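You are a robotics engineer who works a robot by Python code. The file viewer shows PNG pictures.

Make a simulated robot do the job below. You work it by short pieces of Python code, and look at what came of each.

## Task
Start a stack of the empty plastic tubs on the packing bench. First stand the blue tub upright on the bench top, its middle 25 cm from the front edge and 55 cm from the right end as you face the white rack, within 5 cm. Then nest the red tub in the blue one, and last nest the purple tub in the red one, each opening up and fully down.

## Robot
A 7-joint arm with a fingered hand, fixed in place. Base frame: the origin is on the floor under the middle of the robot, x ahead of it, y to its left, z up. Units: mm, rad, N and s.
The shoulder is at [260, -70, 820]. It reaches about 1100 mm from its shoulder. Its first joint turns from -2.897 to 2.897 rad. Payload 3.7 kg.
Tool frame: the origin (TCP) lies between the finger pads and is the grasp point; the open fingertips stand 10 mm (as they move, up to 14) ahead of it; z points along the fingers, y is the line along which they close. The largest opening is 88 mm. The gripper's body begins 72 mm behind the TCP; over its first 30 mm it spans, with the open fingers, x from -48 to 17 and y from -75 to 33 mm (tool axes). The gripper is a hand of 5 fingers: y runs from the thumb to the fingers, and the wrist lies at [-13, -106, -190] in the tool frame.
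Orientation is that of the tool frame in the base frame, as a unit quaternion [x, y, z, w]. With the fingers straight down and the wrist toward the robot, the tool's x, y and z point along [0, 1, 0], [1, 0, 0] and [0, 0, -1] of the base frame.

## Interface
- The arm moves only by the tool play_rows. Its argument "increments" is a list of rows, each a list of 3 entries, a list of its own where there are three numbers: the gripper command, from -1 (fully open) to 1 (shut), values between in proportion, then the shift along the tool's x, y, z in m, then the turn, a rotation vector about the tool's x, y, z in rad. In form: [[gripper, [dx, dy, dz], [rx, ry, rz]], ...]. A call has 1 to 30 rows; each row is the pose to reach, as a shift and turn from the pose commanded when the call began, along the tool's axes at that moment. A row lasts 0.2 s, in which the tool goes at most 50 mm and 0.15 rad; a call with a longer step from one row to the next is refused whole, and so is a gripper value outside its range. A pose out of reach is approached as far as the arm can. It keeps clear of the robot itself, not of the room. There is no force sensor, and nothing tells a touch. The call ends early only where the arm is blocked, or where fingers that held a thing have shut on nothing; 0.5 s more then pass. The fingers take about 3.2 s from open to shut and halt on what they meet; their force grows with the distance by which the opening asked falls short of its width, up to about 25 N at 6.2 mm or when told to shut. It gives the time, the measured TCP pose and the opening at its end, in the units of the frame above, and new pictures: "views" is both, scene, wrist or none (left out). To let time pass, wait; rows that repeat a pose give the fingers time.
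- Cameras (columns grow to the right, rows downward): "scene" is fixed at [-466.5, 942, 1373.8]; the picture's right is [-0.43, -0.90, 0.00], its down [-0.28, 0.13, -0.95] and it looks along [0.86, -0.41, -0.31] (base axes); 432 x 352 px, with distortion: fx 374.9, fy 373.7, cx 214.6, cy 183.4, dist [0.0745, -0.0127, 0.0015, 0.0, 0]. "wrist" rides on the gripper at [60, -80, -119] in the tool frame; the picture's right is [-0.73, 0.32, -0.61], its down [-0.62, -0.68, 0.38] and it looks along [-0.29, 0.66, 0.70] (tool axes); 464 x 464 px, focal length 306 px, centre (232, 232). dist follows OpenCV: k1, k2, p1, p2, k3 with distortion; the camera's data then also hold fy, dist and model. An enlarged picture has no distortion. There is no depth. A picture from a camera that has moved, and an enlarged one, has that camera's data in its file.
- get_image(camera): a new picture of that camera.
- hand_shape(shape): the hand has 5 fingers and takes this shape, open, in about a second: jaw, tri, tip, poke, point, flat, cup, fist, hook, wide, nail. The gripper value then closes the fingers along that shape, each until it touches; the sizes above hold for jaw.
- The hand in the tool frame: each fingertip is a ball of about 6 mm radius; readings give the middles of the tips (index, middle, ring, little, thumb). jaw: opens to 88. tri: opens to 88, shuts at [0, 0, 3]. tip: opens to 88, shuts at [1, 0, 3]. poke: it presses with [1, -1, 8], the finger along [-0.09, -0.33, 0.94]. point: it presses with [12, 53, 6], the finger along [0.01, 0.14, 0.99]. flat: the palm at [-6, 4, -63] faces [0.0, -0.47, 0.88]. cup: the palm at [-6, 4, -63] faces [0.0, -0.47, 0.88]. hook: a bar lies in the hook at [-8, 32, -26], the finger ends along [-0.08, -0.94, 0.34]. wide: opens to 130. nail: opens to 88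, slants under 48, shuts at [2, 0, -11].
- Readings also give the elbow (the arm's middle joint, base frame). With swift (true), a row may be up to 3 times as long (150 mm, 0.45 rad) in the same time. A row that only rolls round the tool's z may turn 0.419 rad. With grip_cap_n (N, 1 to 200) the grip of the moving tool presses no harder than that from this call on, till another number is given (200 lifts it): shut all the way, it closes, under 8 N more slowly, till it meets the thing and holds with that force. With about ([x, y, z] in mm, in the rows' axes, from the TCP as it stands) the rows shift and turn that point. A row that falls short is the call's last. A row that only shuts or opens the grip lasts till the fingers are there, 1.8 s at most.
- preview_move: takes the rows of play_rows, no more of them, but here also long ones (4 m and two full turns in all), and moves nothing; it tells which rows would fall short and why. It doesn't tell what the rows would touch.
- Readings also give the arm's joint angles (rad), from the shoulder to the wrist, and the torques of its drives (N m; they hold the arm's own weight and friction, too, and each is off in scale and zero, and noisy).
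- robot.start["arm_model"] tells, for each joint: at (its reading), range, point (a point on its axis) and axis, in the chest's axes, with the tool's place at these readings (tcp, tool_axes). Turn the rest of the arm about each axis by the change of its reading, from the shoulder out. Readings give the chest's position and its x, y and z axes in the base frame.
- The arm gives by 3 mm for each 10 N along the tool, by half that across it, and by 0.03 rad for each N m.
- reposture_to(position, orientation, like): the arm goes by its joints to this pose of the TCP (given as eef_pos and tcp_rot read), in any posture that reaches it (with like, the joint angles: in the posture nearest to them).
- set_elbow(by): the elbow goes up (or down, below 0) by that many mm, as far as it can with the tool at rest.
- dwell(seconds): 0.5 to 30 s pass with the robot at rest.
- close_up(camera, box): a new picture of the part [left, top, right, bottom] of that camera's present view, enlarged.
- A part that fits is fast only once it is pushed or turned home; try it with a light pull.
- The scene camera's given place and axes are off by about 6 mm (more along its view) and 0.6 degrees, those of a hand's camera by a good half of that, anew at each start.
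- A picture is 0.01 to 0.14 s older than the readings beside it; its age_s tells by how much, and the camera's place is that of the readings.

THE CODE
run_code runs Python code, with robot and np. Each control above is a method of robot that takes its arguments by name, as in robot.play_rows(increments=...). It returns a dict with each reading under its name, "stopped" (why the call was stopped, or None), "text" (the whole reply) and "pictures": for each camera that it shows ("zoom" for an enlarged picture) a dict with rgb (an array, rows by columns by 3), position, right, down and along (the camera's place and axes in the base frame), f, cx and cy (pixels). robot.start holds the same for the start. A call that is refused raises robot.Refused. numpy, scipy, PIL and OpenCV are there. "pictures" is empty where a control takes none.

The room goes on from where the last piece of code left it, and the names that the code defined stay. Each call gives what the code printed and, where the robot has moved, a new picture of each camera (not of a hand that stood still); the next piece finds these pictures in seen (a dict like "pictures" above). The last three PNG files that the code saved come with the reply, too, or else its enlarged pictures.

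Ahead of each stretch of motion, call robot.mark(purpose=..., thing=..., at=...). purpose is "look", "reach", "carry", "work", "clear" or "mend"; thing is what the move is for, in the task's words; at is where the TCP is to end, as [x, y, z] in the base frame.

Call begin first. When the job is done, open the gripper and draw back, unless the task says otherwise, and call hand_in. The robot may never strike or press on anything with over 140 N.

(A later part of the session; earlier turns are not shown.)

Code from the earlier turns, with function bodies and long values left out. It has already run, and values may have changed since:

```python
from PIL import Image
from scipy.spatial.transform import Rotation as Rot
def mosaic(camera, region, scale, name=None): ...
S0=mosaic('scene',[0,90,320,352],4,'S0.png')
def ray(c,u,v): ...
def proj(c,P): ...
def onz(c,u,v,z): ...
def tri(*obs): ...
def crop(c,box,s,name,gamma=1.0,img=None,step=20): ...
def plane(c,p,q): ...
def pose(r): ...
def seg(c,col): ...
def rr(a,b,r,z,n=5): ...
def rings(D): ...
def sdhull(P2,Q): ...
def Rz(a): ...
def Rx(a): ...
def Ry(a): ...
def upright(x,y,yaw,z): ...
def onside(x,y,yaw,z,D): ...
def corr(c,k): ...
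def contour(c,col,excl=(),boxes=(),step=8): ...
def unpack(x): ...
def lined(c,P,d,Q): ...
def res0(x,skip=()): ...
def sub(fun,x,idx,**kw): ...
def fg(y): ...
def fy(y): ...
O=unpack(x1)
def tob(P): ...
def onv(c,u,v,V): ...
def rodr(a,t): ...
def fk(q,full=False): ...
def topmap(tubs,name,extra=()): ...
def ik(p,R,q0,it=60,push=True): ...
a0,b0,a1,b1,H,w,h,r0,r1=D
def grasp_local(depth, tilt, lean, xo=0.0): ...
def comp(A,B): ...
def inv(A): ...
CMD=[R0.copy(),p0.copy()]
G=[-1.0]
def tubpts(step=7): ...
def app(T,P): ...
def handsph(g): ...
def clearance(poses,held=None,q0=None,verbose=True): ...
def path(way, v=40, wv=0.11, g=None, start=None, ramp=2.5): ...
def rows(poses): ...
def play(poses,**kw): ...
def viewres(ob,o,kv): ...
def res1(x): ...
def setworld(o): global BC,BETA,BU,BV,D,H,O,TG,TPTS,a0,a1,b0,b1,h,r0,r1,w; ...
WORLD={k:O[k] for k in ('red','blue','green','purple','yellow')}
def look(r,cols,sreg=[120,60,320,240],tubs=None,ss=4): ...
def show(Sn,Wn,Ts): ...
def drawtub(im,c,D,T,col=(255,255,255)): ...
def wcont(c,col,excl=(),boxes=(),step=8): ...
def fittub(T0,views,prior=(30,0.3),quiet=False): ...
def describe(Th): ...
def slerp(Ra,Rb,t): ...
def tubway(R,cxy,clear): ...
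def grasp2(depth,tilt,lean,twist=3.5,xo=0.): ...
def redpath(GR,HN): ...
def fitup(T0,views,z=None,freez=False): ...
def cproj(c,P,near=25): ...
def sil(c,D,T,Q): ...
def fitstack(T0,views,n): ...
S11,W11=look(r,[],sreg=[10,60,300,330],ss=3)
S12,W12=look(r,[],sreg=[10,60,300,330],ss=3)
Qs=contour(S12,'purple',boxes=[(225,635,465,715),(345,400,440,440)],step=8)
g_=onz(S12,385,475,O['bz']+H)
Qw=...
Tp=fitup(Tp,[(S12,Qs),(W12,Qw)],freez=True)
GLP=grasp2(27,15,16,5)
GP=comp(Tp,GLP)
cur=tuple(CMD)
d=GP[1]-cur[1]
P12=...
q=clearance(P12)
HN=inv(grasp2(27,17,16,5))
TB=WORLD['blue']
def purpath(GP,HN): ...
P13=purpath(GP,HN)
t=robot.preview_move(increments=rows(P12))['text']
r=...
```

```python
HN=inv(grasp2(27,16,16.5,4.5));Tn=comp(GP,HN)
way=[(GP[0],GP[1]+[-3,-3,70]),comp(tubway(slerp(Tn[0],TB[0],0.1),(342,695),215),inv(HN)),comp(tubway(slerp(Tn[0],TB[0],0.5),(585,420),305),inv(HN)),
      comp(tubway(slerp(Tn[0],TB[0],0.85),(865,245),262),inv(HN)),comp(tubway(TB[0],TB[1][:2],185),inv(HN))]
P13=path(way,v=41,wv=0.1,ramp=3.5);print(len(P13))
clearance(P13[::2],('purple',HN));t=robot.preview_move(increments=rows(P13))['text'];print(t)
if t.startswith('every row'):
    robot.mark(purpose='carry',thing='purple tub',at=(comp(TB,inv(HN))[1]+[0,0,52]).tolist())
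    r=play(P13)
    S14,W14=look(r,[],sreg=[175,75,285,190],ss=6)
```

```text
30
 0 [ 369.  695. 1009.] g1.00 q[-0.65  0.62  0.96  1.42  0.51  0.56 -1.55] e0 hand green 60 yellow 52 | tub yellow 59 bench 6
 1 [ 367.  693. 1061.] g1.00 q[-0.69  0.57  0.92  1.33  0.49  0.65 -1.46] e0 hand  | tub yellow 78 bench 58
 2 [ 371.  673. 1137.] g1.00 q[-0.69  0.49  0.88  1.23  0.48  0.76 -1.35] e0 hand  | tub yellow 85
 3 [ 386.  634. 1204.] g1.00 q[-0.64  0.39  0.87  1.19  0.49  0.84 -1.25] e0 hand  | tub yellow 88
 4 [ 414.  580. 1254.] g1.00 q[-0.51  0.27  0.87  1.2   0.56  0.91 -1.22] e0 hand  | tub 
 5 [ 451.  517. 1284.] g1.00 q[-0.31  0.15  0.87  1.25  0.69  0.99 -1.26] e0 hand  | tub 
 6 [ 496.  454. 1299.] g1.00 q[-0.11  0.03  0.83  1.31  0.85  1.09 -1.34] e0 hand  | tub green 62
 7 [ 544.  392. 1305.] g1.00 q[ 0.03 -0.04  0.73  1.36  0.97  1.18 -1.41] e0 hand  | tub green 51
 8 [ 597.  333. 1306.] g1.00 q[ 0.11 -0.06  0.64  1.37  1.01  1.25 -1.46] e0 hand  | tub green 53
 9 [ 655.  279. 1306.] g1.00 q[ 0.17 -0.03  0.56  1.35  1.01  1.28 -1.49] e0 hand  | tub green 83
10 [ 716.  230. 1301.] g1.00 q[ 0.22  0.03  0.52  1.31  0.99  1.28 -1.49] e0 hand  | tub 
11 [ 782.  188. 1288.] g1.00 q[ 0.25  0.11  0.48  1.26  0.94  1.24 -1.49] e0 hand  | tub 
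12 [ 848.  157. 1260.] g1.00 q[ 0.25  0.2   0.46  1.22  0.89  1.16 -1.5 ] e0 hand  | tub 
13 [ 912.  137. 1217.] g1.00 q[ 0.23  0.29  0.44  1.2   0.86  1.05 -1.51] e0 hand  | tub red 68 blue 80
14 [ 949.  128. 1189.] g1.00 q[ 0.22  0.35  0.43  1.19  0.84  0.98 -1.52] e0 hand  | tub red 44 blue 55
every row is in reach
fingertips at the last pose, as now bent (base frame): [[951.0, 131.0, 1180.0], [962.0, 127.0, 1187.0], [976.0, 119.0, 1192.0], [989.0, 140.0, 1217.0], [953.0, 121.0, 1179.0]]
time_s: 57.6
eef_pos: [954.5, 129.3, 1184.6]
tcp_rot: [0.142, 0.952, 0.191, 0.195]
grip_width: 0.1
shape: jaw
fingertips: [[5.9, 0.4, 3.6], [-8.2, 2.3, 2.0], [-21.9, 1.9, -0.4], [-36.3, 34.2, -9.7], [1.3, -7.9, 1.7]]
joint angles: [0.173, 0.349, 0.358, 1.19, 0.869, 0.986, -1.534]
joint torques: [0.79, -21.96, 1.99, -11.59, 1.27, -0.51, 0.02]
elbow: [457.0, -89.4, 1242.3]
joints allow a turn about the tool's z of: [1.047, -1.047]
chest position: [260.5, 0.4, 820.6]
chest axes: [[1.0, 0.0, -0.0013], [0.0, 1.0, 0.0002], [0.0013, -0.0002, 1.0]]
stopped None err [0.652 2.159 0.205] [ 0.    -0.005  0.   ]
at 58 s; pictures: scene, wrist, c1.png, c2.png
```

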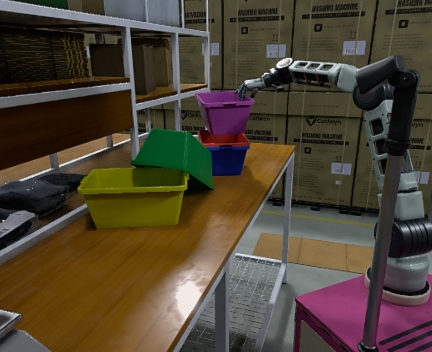

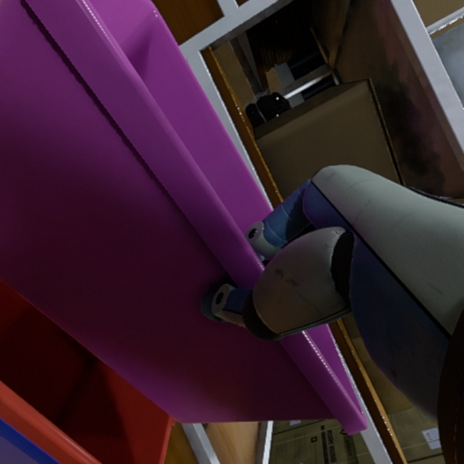

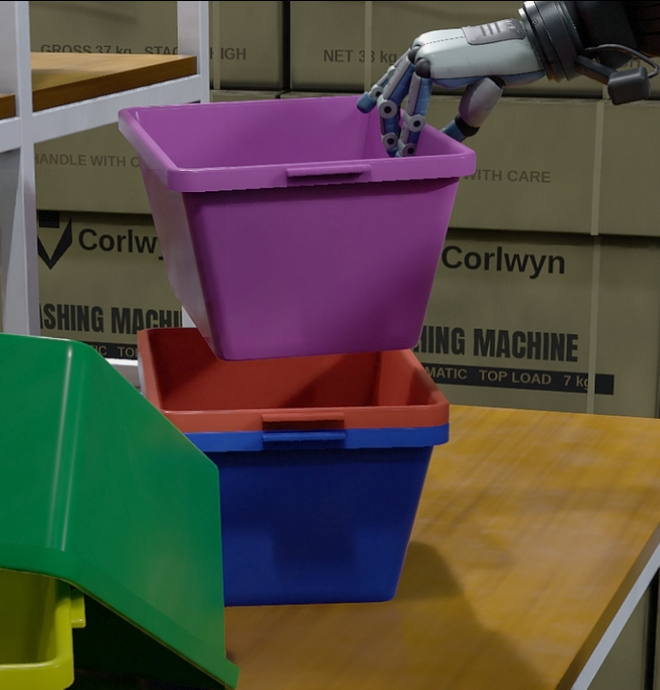

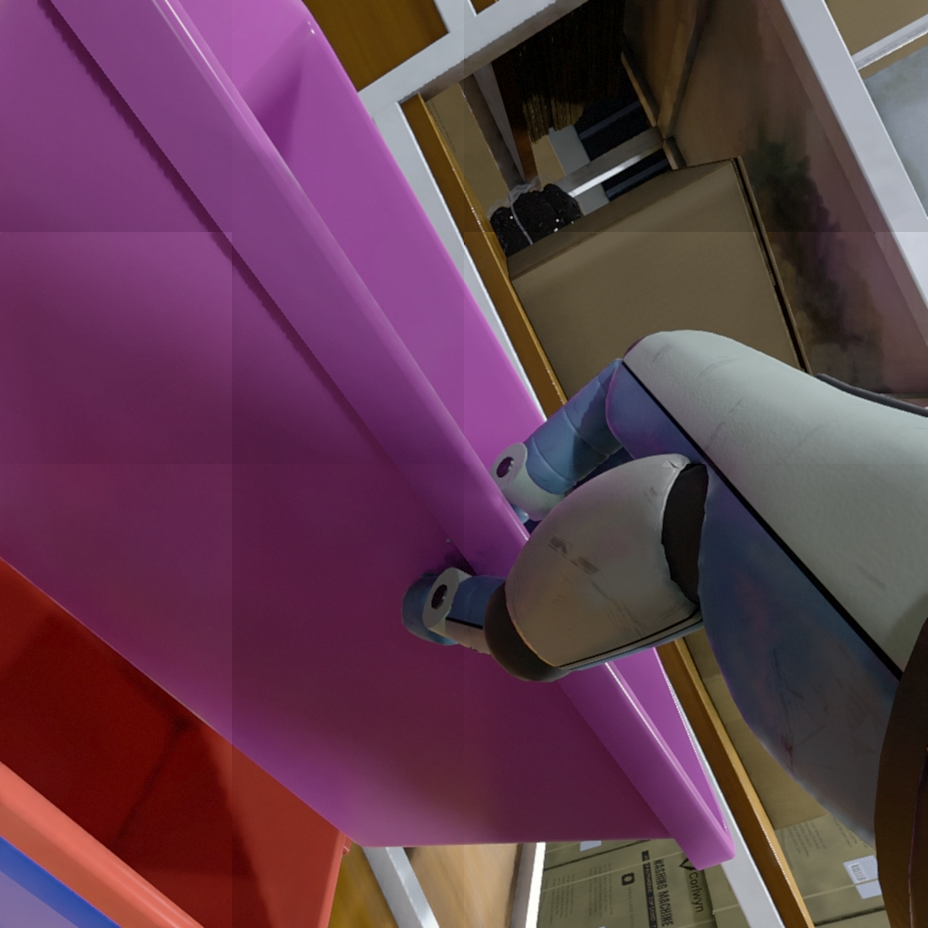

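```python
Tp2=fittub(comp(tuple(CMD),HN),[(S14,contour(S14,'purple',boxes=[(350,80,480,160)],step=6)),(W14,wcont(W14,'purple'))])
Ts=fitstack(WORLD['blue'],[(0,S14,contour(S14,'blue',['red','green'],[],4)),(1,S14,contour(S14,'red',['blue','green','purple'],[],4)),
  (1,W14,np.array([(345,838),(338,875),(332,900),(327,922)]*4,float))],2)
show(S14,W14,[Tp2]+Ts);HP=comp(inv(tuple(CMD)),Tp2);describe(HP)
for T in Ts+[Tp2]: print(T[1],Rot.from_matrix(T[0]).as_euler('ZYX',degrees=True),tob(T[1]))
print(app(inv(HP),r['fingertips']))
```

```text
fit [-7.888  0.572  0.324 -3.374 -2.746  9.777] inl 0.86 338 sd [0.473 0.115 0.108 0.106 0.124 0.191]
fit [ 2.169 -0.181  0.51   2.57   1.101] inl 0.52 290
pinch (x,n,depth) [-0.433 -0.643 29.907] lean,tilt,twist [17.095 15.431 -1.739]
[991.052 209.238 890.69 ] [-22.003   0.      0.   ] [551.335 254.392   2.57 ]
[991.052 209.238 903.221] [-22.003   0.      0.   ] [551.335 254.392  15.101]
[ 982.945  207.821 1073.507] [-16.668  -2.127  -1.297] [556.081 247.668 185.387]
[[ -5.264 -85.715 104.493]
 [  7.693 -85.872 110.581]
 [ 20.154 -88.406 116.231]
 [ 29.722 -64.676 142.355]
 [ -0.989 -94.364 103.734]]
at 58 s; pictures: c1.png, c2.png
```

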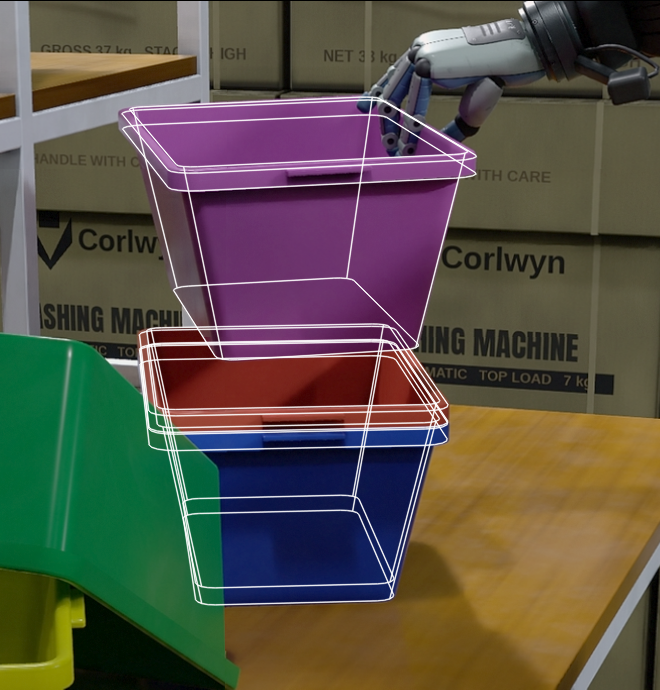

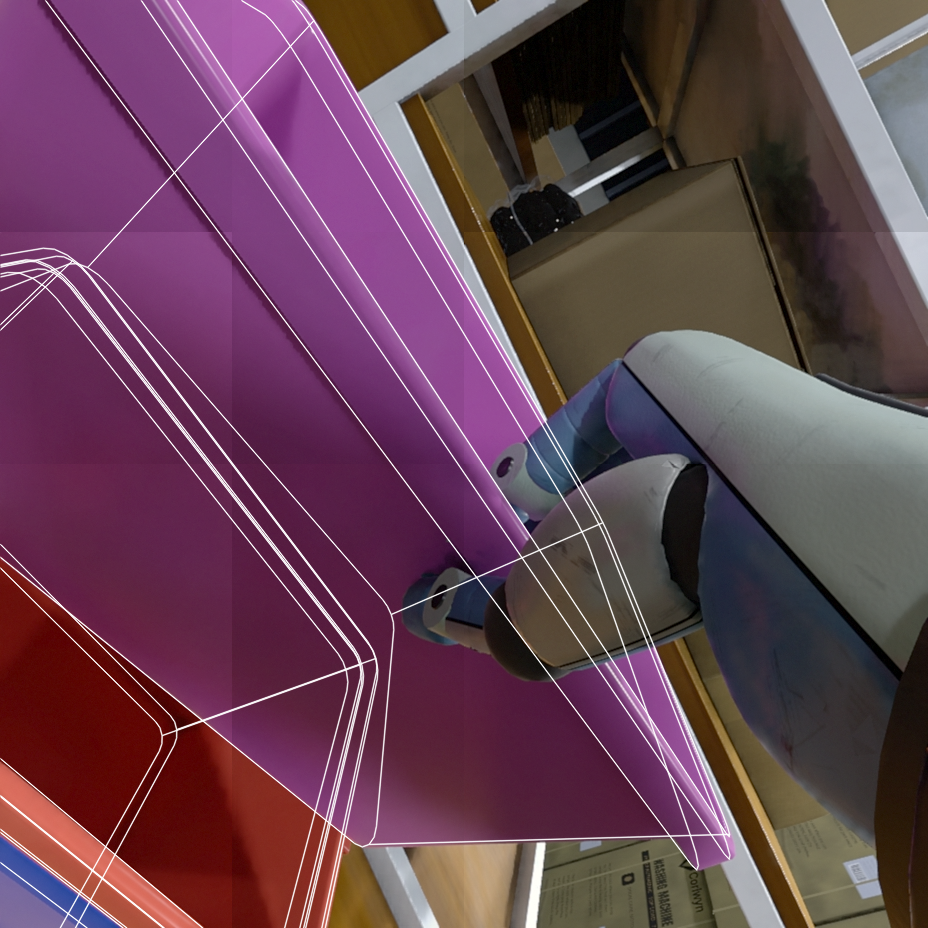

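```python
WORLD['blue'],WORLD['red']=Ts
TR=upright(990,208.8,np.radians(-22.2),903.2)
A_=comp((TR[0],TR[1]+[0,0,110]),inv(HP));B_=comp((TR[0],TR[1]+[0,0,39.5]),inv(HP))
P14=path([A_,B_],v=22,ramp=3)
clearance(P14,('purple',HP))
robot.mark(purpose='carry',thing='purple tub',at=B_[1].tolist())
r=play(P14)
S15,W15=look(r,[],sreg=[180,100,280,190],ss=6)
```

```text
0 [ 954.  127. 1179.] g1.00 q[ 0.18  0.35  0.36  1.21  0.88  0.97 -1.54] e0 hand  | tub red 30 blue 41
 1 [ 955.  127. 1166.] g1.00 q[ 0.18  0.34  0.36  1.26  0.9   0.93 -1.56] e0 hand  | tub red 24 blue 33
 2 [ 955.  127. 1147.] g1.00 q[ 0.19  0.33  0.37  1.32  0.93  0.88 -1.58] e0 hand  | tub red 21 blue 24
 3 [ 956.  127. 1126.] g1.00 q[ 0.2   0.32  0.37  1.38  0.96  0.83 -1.62] e0 hand  | tub red 21 blue 23
 4 [ 956.  127. 1106.] g1.00 q[ 0.21  0.33  0.38  1.43  1.    0.79 -1.67] e0 hand red 55 blue 67 | tub red 16 blue 18
 5 [ 956.  127. 1085.] g1.00 q[ 0.22  0.33  0.4   1.48  1.04  0.76 -1.72] e0 hand red 34 blue 46 | tub red 12 blue 14 bench 87
 6 [ 956.  127. 1067.] g1.00 q[ 0.23  0.34  0.41  1.51  1.07  0.74 -1.78] e0 hand red 16 blue 28 | tub red 10 blue 11 bench 70
 7 [ 956.  127. 1056.] g1.00 q[ 0.23  0.34  0.41  1.53  1.09  0.73 -1.81] e0 hand red 5 blue 17 | tub red 7 blue 10 bench 59
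 8 [ 956.  127. 1052.] g1.00 q[ 0.24  0.35  0.42  1.54  1.09  0.73 -1.82] e0 hand red 1 blue 13 | tub red 7 blue 9 green 89 bench 55
time_s: 59.8
eef_pos: [956.4, 128.8, 1050.7]
tcp_rot: [0.195, 0.943, 0.196, 0.184]
grip_width: 0.1
shape: jaw
fingertips: [[5.8, 0.8, 3.0], [-9.2, 1.8, 1.4], [-22.6, 3.1, -0.8], [-36.3, 34.2, -9.7], [0.1, -8.4, 2.7]]
joint angles: [0.239, 0.344, 0.424, 1.538, 1.087, 0.726, -1.815]
joint torques: [-0.16, -22.44, 2.19, -11.53, 1.12, -0.17, 0.03]
elbow: [450.4, -99.4, 1246.4]
joints allow a turn about the tool's z of: [0.873, -2.269]
chest position: [260.5, 0.4, 820.6]
chest axes: [[1.0, 0.0, -0.0013], [0.0, 1.0, 0.0002], [0.0013, -0.0002, 1.0]]
stopped None err [ 0.266  1.362 -1.02 ] [ 0.003  0.004 -0.001]
at 60 s; pictures: scene, wrist, c1.png, c2.png
```

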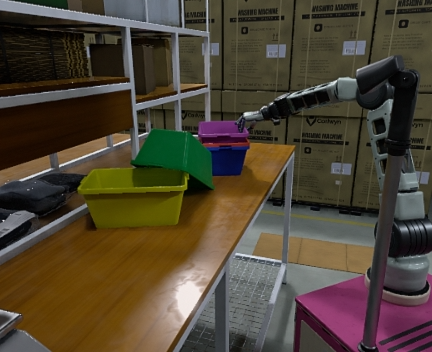

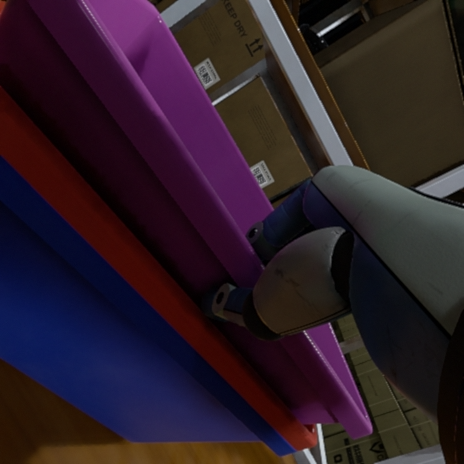

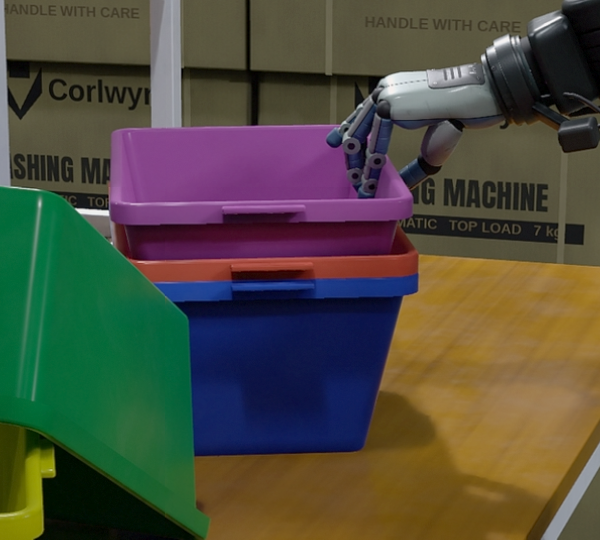

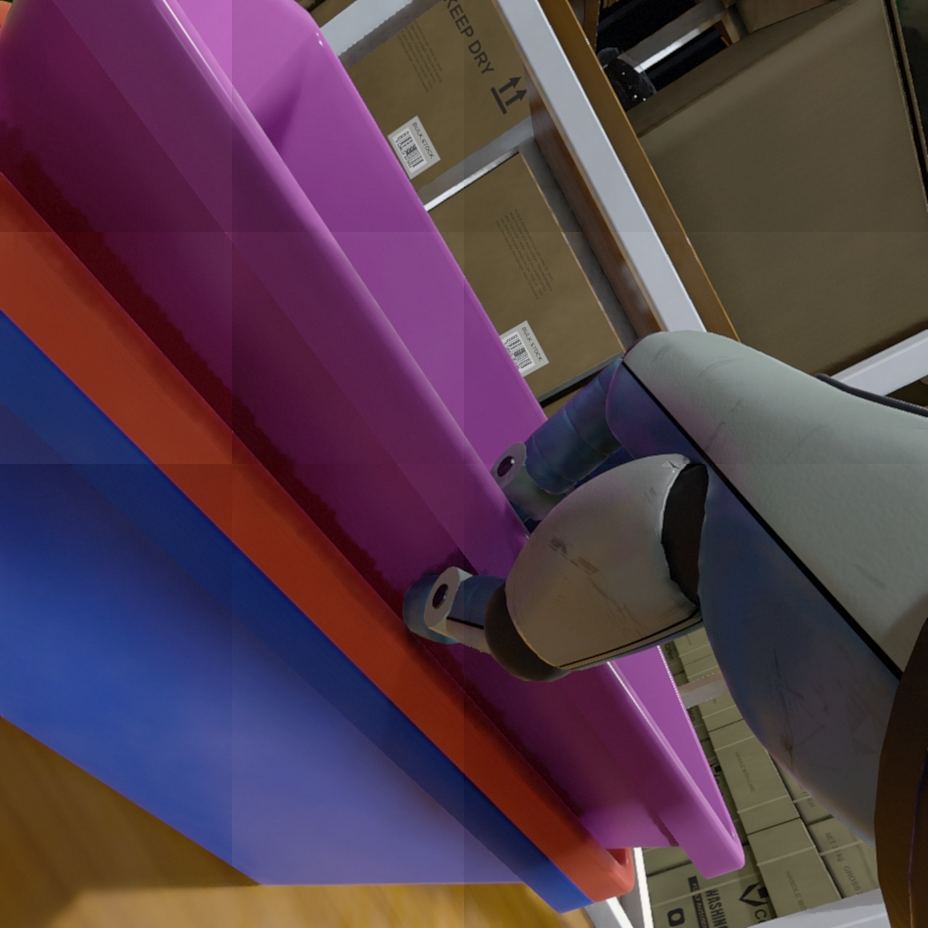

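```python
cur=tuple(CMD);WORLD['purple']=(TR[0],TR[1]+[0,0,13])
out=-TR[0][:,1]
P15=[(cur[0],cur[1]+[0,0,0.8*(i+1)],1-0.14*(i+1)) for i in range(8)]
st=(P15[-1][0],P15[-1][1]);Rend=Rot.from_rotvec(TR[0][:,0]*-0.25).as_matrix()@cur[0]
END=(Rend,cur[1]+out*95+[-25,0,135])
G[0]=P15[-1][2];P15+=path([(slerp(cur[0],Rend,0.3),cur[1]+out*14+[0,0,58]),END],start=st,v=28,g=-1.0,ramp=2.5);G[0]=1.
clearance(P15[6:]);t=robot.preview_move(increments=rows(P15))['text'];print(t)
if t.startswith('every row'):
    robot.mark(purpose='clear',thing='purple tub',at=END[1].tolist())
    r=play(P15)
    S16,W16=look(r,[],sreg=[180,100,310,190],ss=6)
```

```text
0 [ 956.  127. 1057.] g0.02 q[ 0.24  0.35  0.42  1.53  1.08  0.74 -1.81] e0 hand red 6 blue 15 purple 2
 1 [ 956.  127. 1058.] g-0.12 q[ 0.24  0.34  0.42  1.52  1.08  0.74 -1.8 ] e0 hand red 8 blue 16 purple 5
 2 [ 956.  126. 1066.] g-0.22 q[ 0.23  0.34  0.41  1.51  1.05  0.75 -1.77] e0 hand red 15 blue 25 purple 9
 3 [ 955.  122. 1084.] g-0.32 q[ 0.21  0.33  0.38  1.46  0.98  0.78 -1.69] e0 hand red 32 blue 43 purple 22
 4 [ 951.  115. 1108.] g-0.41 q[ 0.19  0.32  0.35  1.4   0.89  0.84 -1.59] e0 hand red 59 blue 70 purple 48
 5 [ 944.  104. 1130.] g-0.51 q[ 0.18  0.3   0.33  1.35  0.83  0.9  -1.52] e0 hand 
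 6 [ 933.   89. 1148.] g-0.61 q[ 0.18  0.28  0.31  1.32  0.78  0.96 -1.47] e0 hand 
 7 [ 921.   72. 1163.] g-0.71 q[ 0.19  0.26  0.29  1.3   0.74  1.02 -1.44] e0 hand 
 8 [ 907.   55. 1176.] g-0.80 q[ 0.21  0.24  0.28  1.28  0.71  1.08 -1.43] e0 hand 
 9 [ 899.   44. 1184.] g-0.90 q[ 0.22  0.22  0.27  1.27  0.69  1.11 -1.42] e0 hand 
10 [ 895.   39. 1187.] g-1.00 q[ 0.22  0.22  0.26  1.27  0.69  1.13 -1.42] e0 hand 
every row is in reach
fingertips at the last pose, as now bent (base frame): [[893.0, 43.0, 1182.0], [905.0, 38.0, 1189.0], [916.0, 34.0, 1194.0], [935.0, 57.0, 1213.0], [894.0, 33.0, 1183.0]]
time_s: 64.9
eef_pos: [897.5, 40.3, 1185.5]
tcp_rot: [0.177, 0.967, 0.078, 0.164]
grip_width: 87.2
shape: jaw
fingertips: [[5.3, 48.8, 3.5], [-10.1, 48.9, 2.6], [-23.2, 50.4, 0.6], [-35.6, 48.6, -16.0], [0.4, -50.4, 1.2]]
joint angles: [0.229, 0.218, 0.272, 1.267, 0.689, 1.131, -1.419]
joint torques: [-0.05, -17.31, 0.94, -10.24, 0.7, -0.26, 0.01]
elbow: [401.8, -92.5, 1267.2]
joints allow a turn about the tool's z of: [3.316, -1.222]
chest position: [260.4, 0.3, 820.7]
chest axes: [[1.0, 0.0, -0.0011], [0.0, 1.0, 0.0003], [0.0011, -0.0003, 1.0]]
stopped None err [ 2.261  0.82  -1.22 ] [ 0.004 -0.004  0.007]
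at 65 s; pictures: scene, wrist, c1.png, c2.png
```

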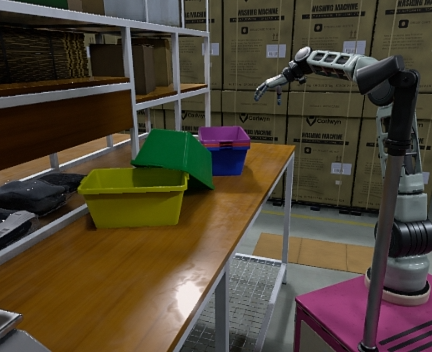

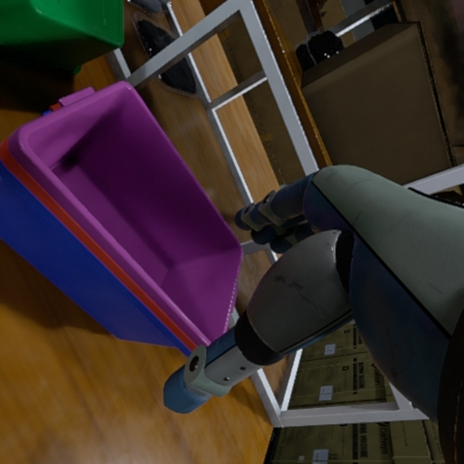

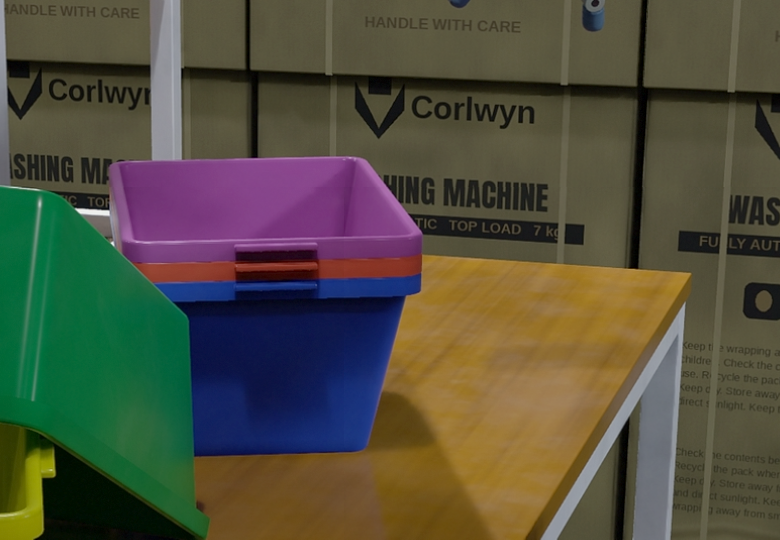

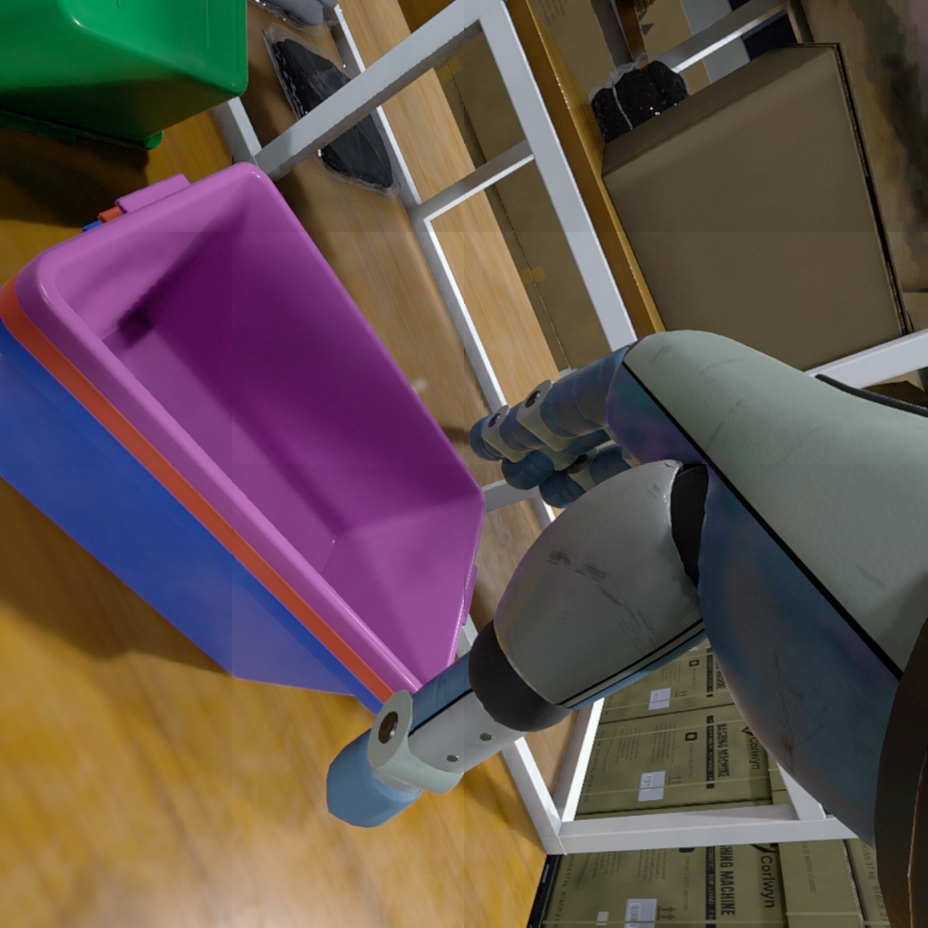

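```python
Ts=fitstack(WORLD['blue'],[(0,S16,contour(S16,'blue',['red','green'],[],4)),(2,S16,contour(S16,'purple',['red','green'],[],4)),
  (0,W16,wcont(W16,'blue',['red'],[(320,680,480,830)])),(2,W16,wcont(W16,'purple',['red'],[(320,640,480,830),(100,165,200,220)]))],3)
for T in Ts: print(T[1],Rot.from_matrix(T[0]).as_euler('ZYX',degrees=True),tob(T[1]))
print('right end seen by wrist',tob(onz(W16,546,858,O['bz'])),tob(onz(W16,527,925,O['bz'])))
SE=mosaic('scene',[0,90,320,352],4)
Image.fromarray(((SE['rgb'].astype(int)+S0['rgb'])//2).astype(np.uint8)).save('c3.png')
show(S16,W16,[Ts[0],Ts[2]])
```

```text
fit [-0.981 -1.469  0.5    2.166  0.     0.985] inl 0.65 439
[990.072 207.77  890.286] [-21.716   0.      0.   ] [550.994 252.66    2.166]
[990.072 207.77  902.12 ] [-21.716   0.      0.   ] [550.994 252.66   14.   ]
[990.072 207.77  917.105] [-21.716   0.      0.   ] [550.994 252.66   28.985]
right end seen by wrist [  5.953 502.024   0.   ] [  5.599 417.25    0.   ]
at 65 s; pictures: c3.png, c1.png, c2.png
```

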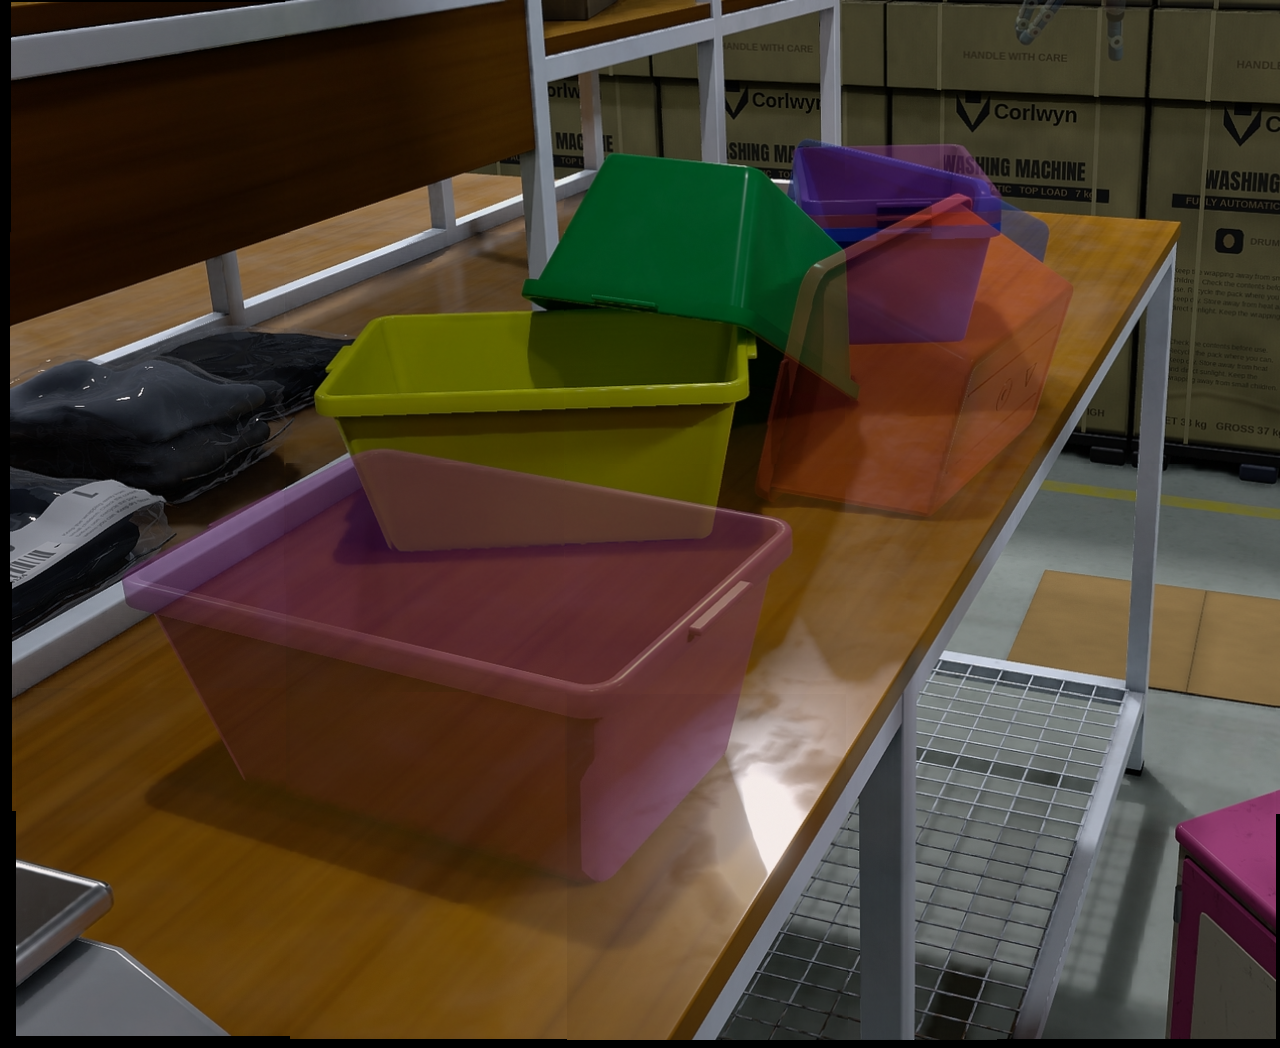

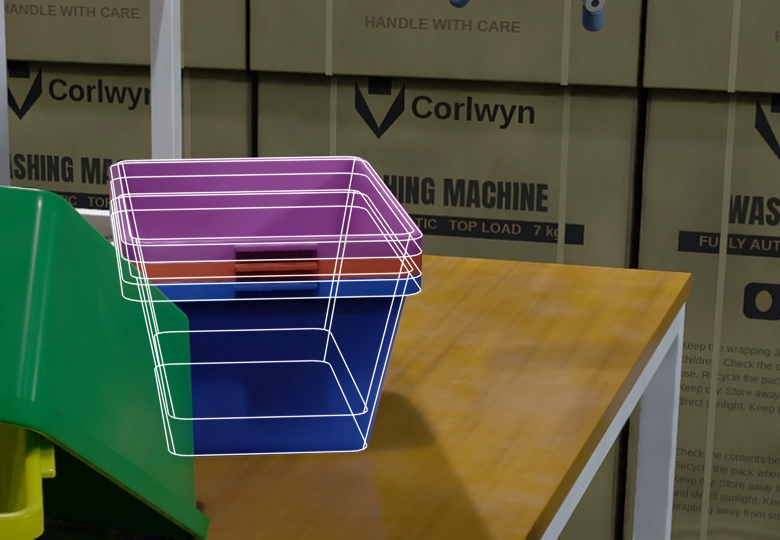

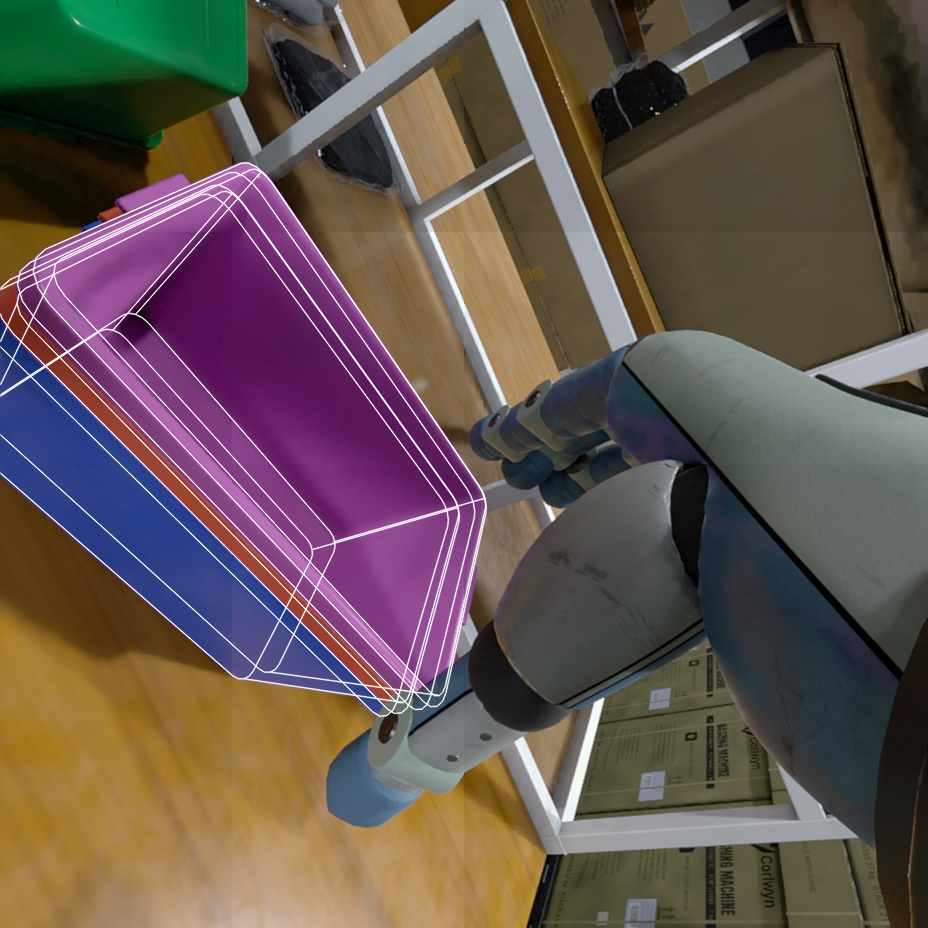

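Request:
hand_in()

```text
Handed in.
```

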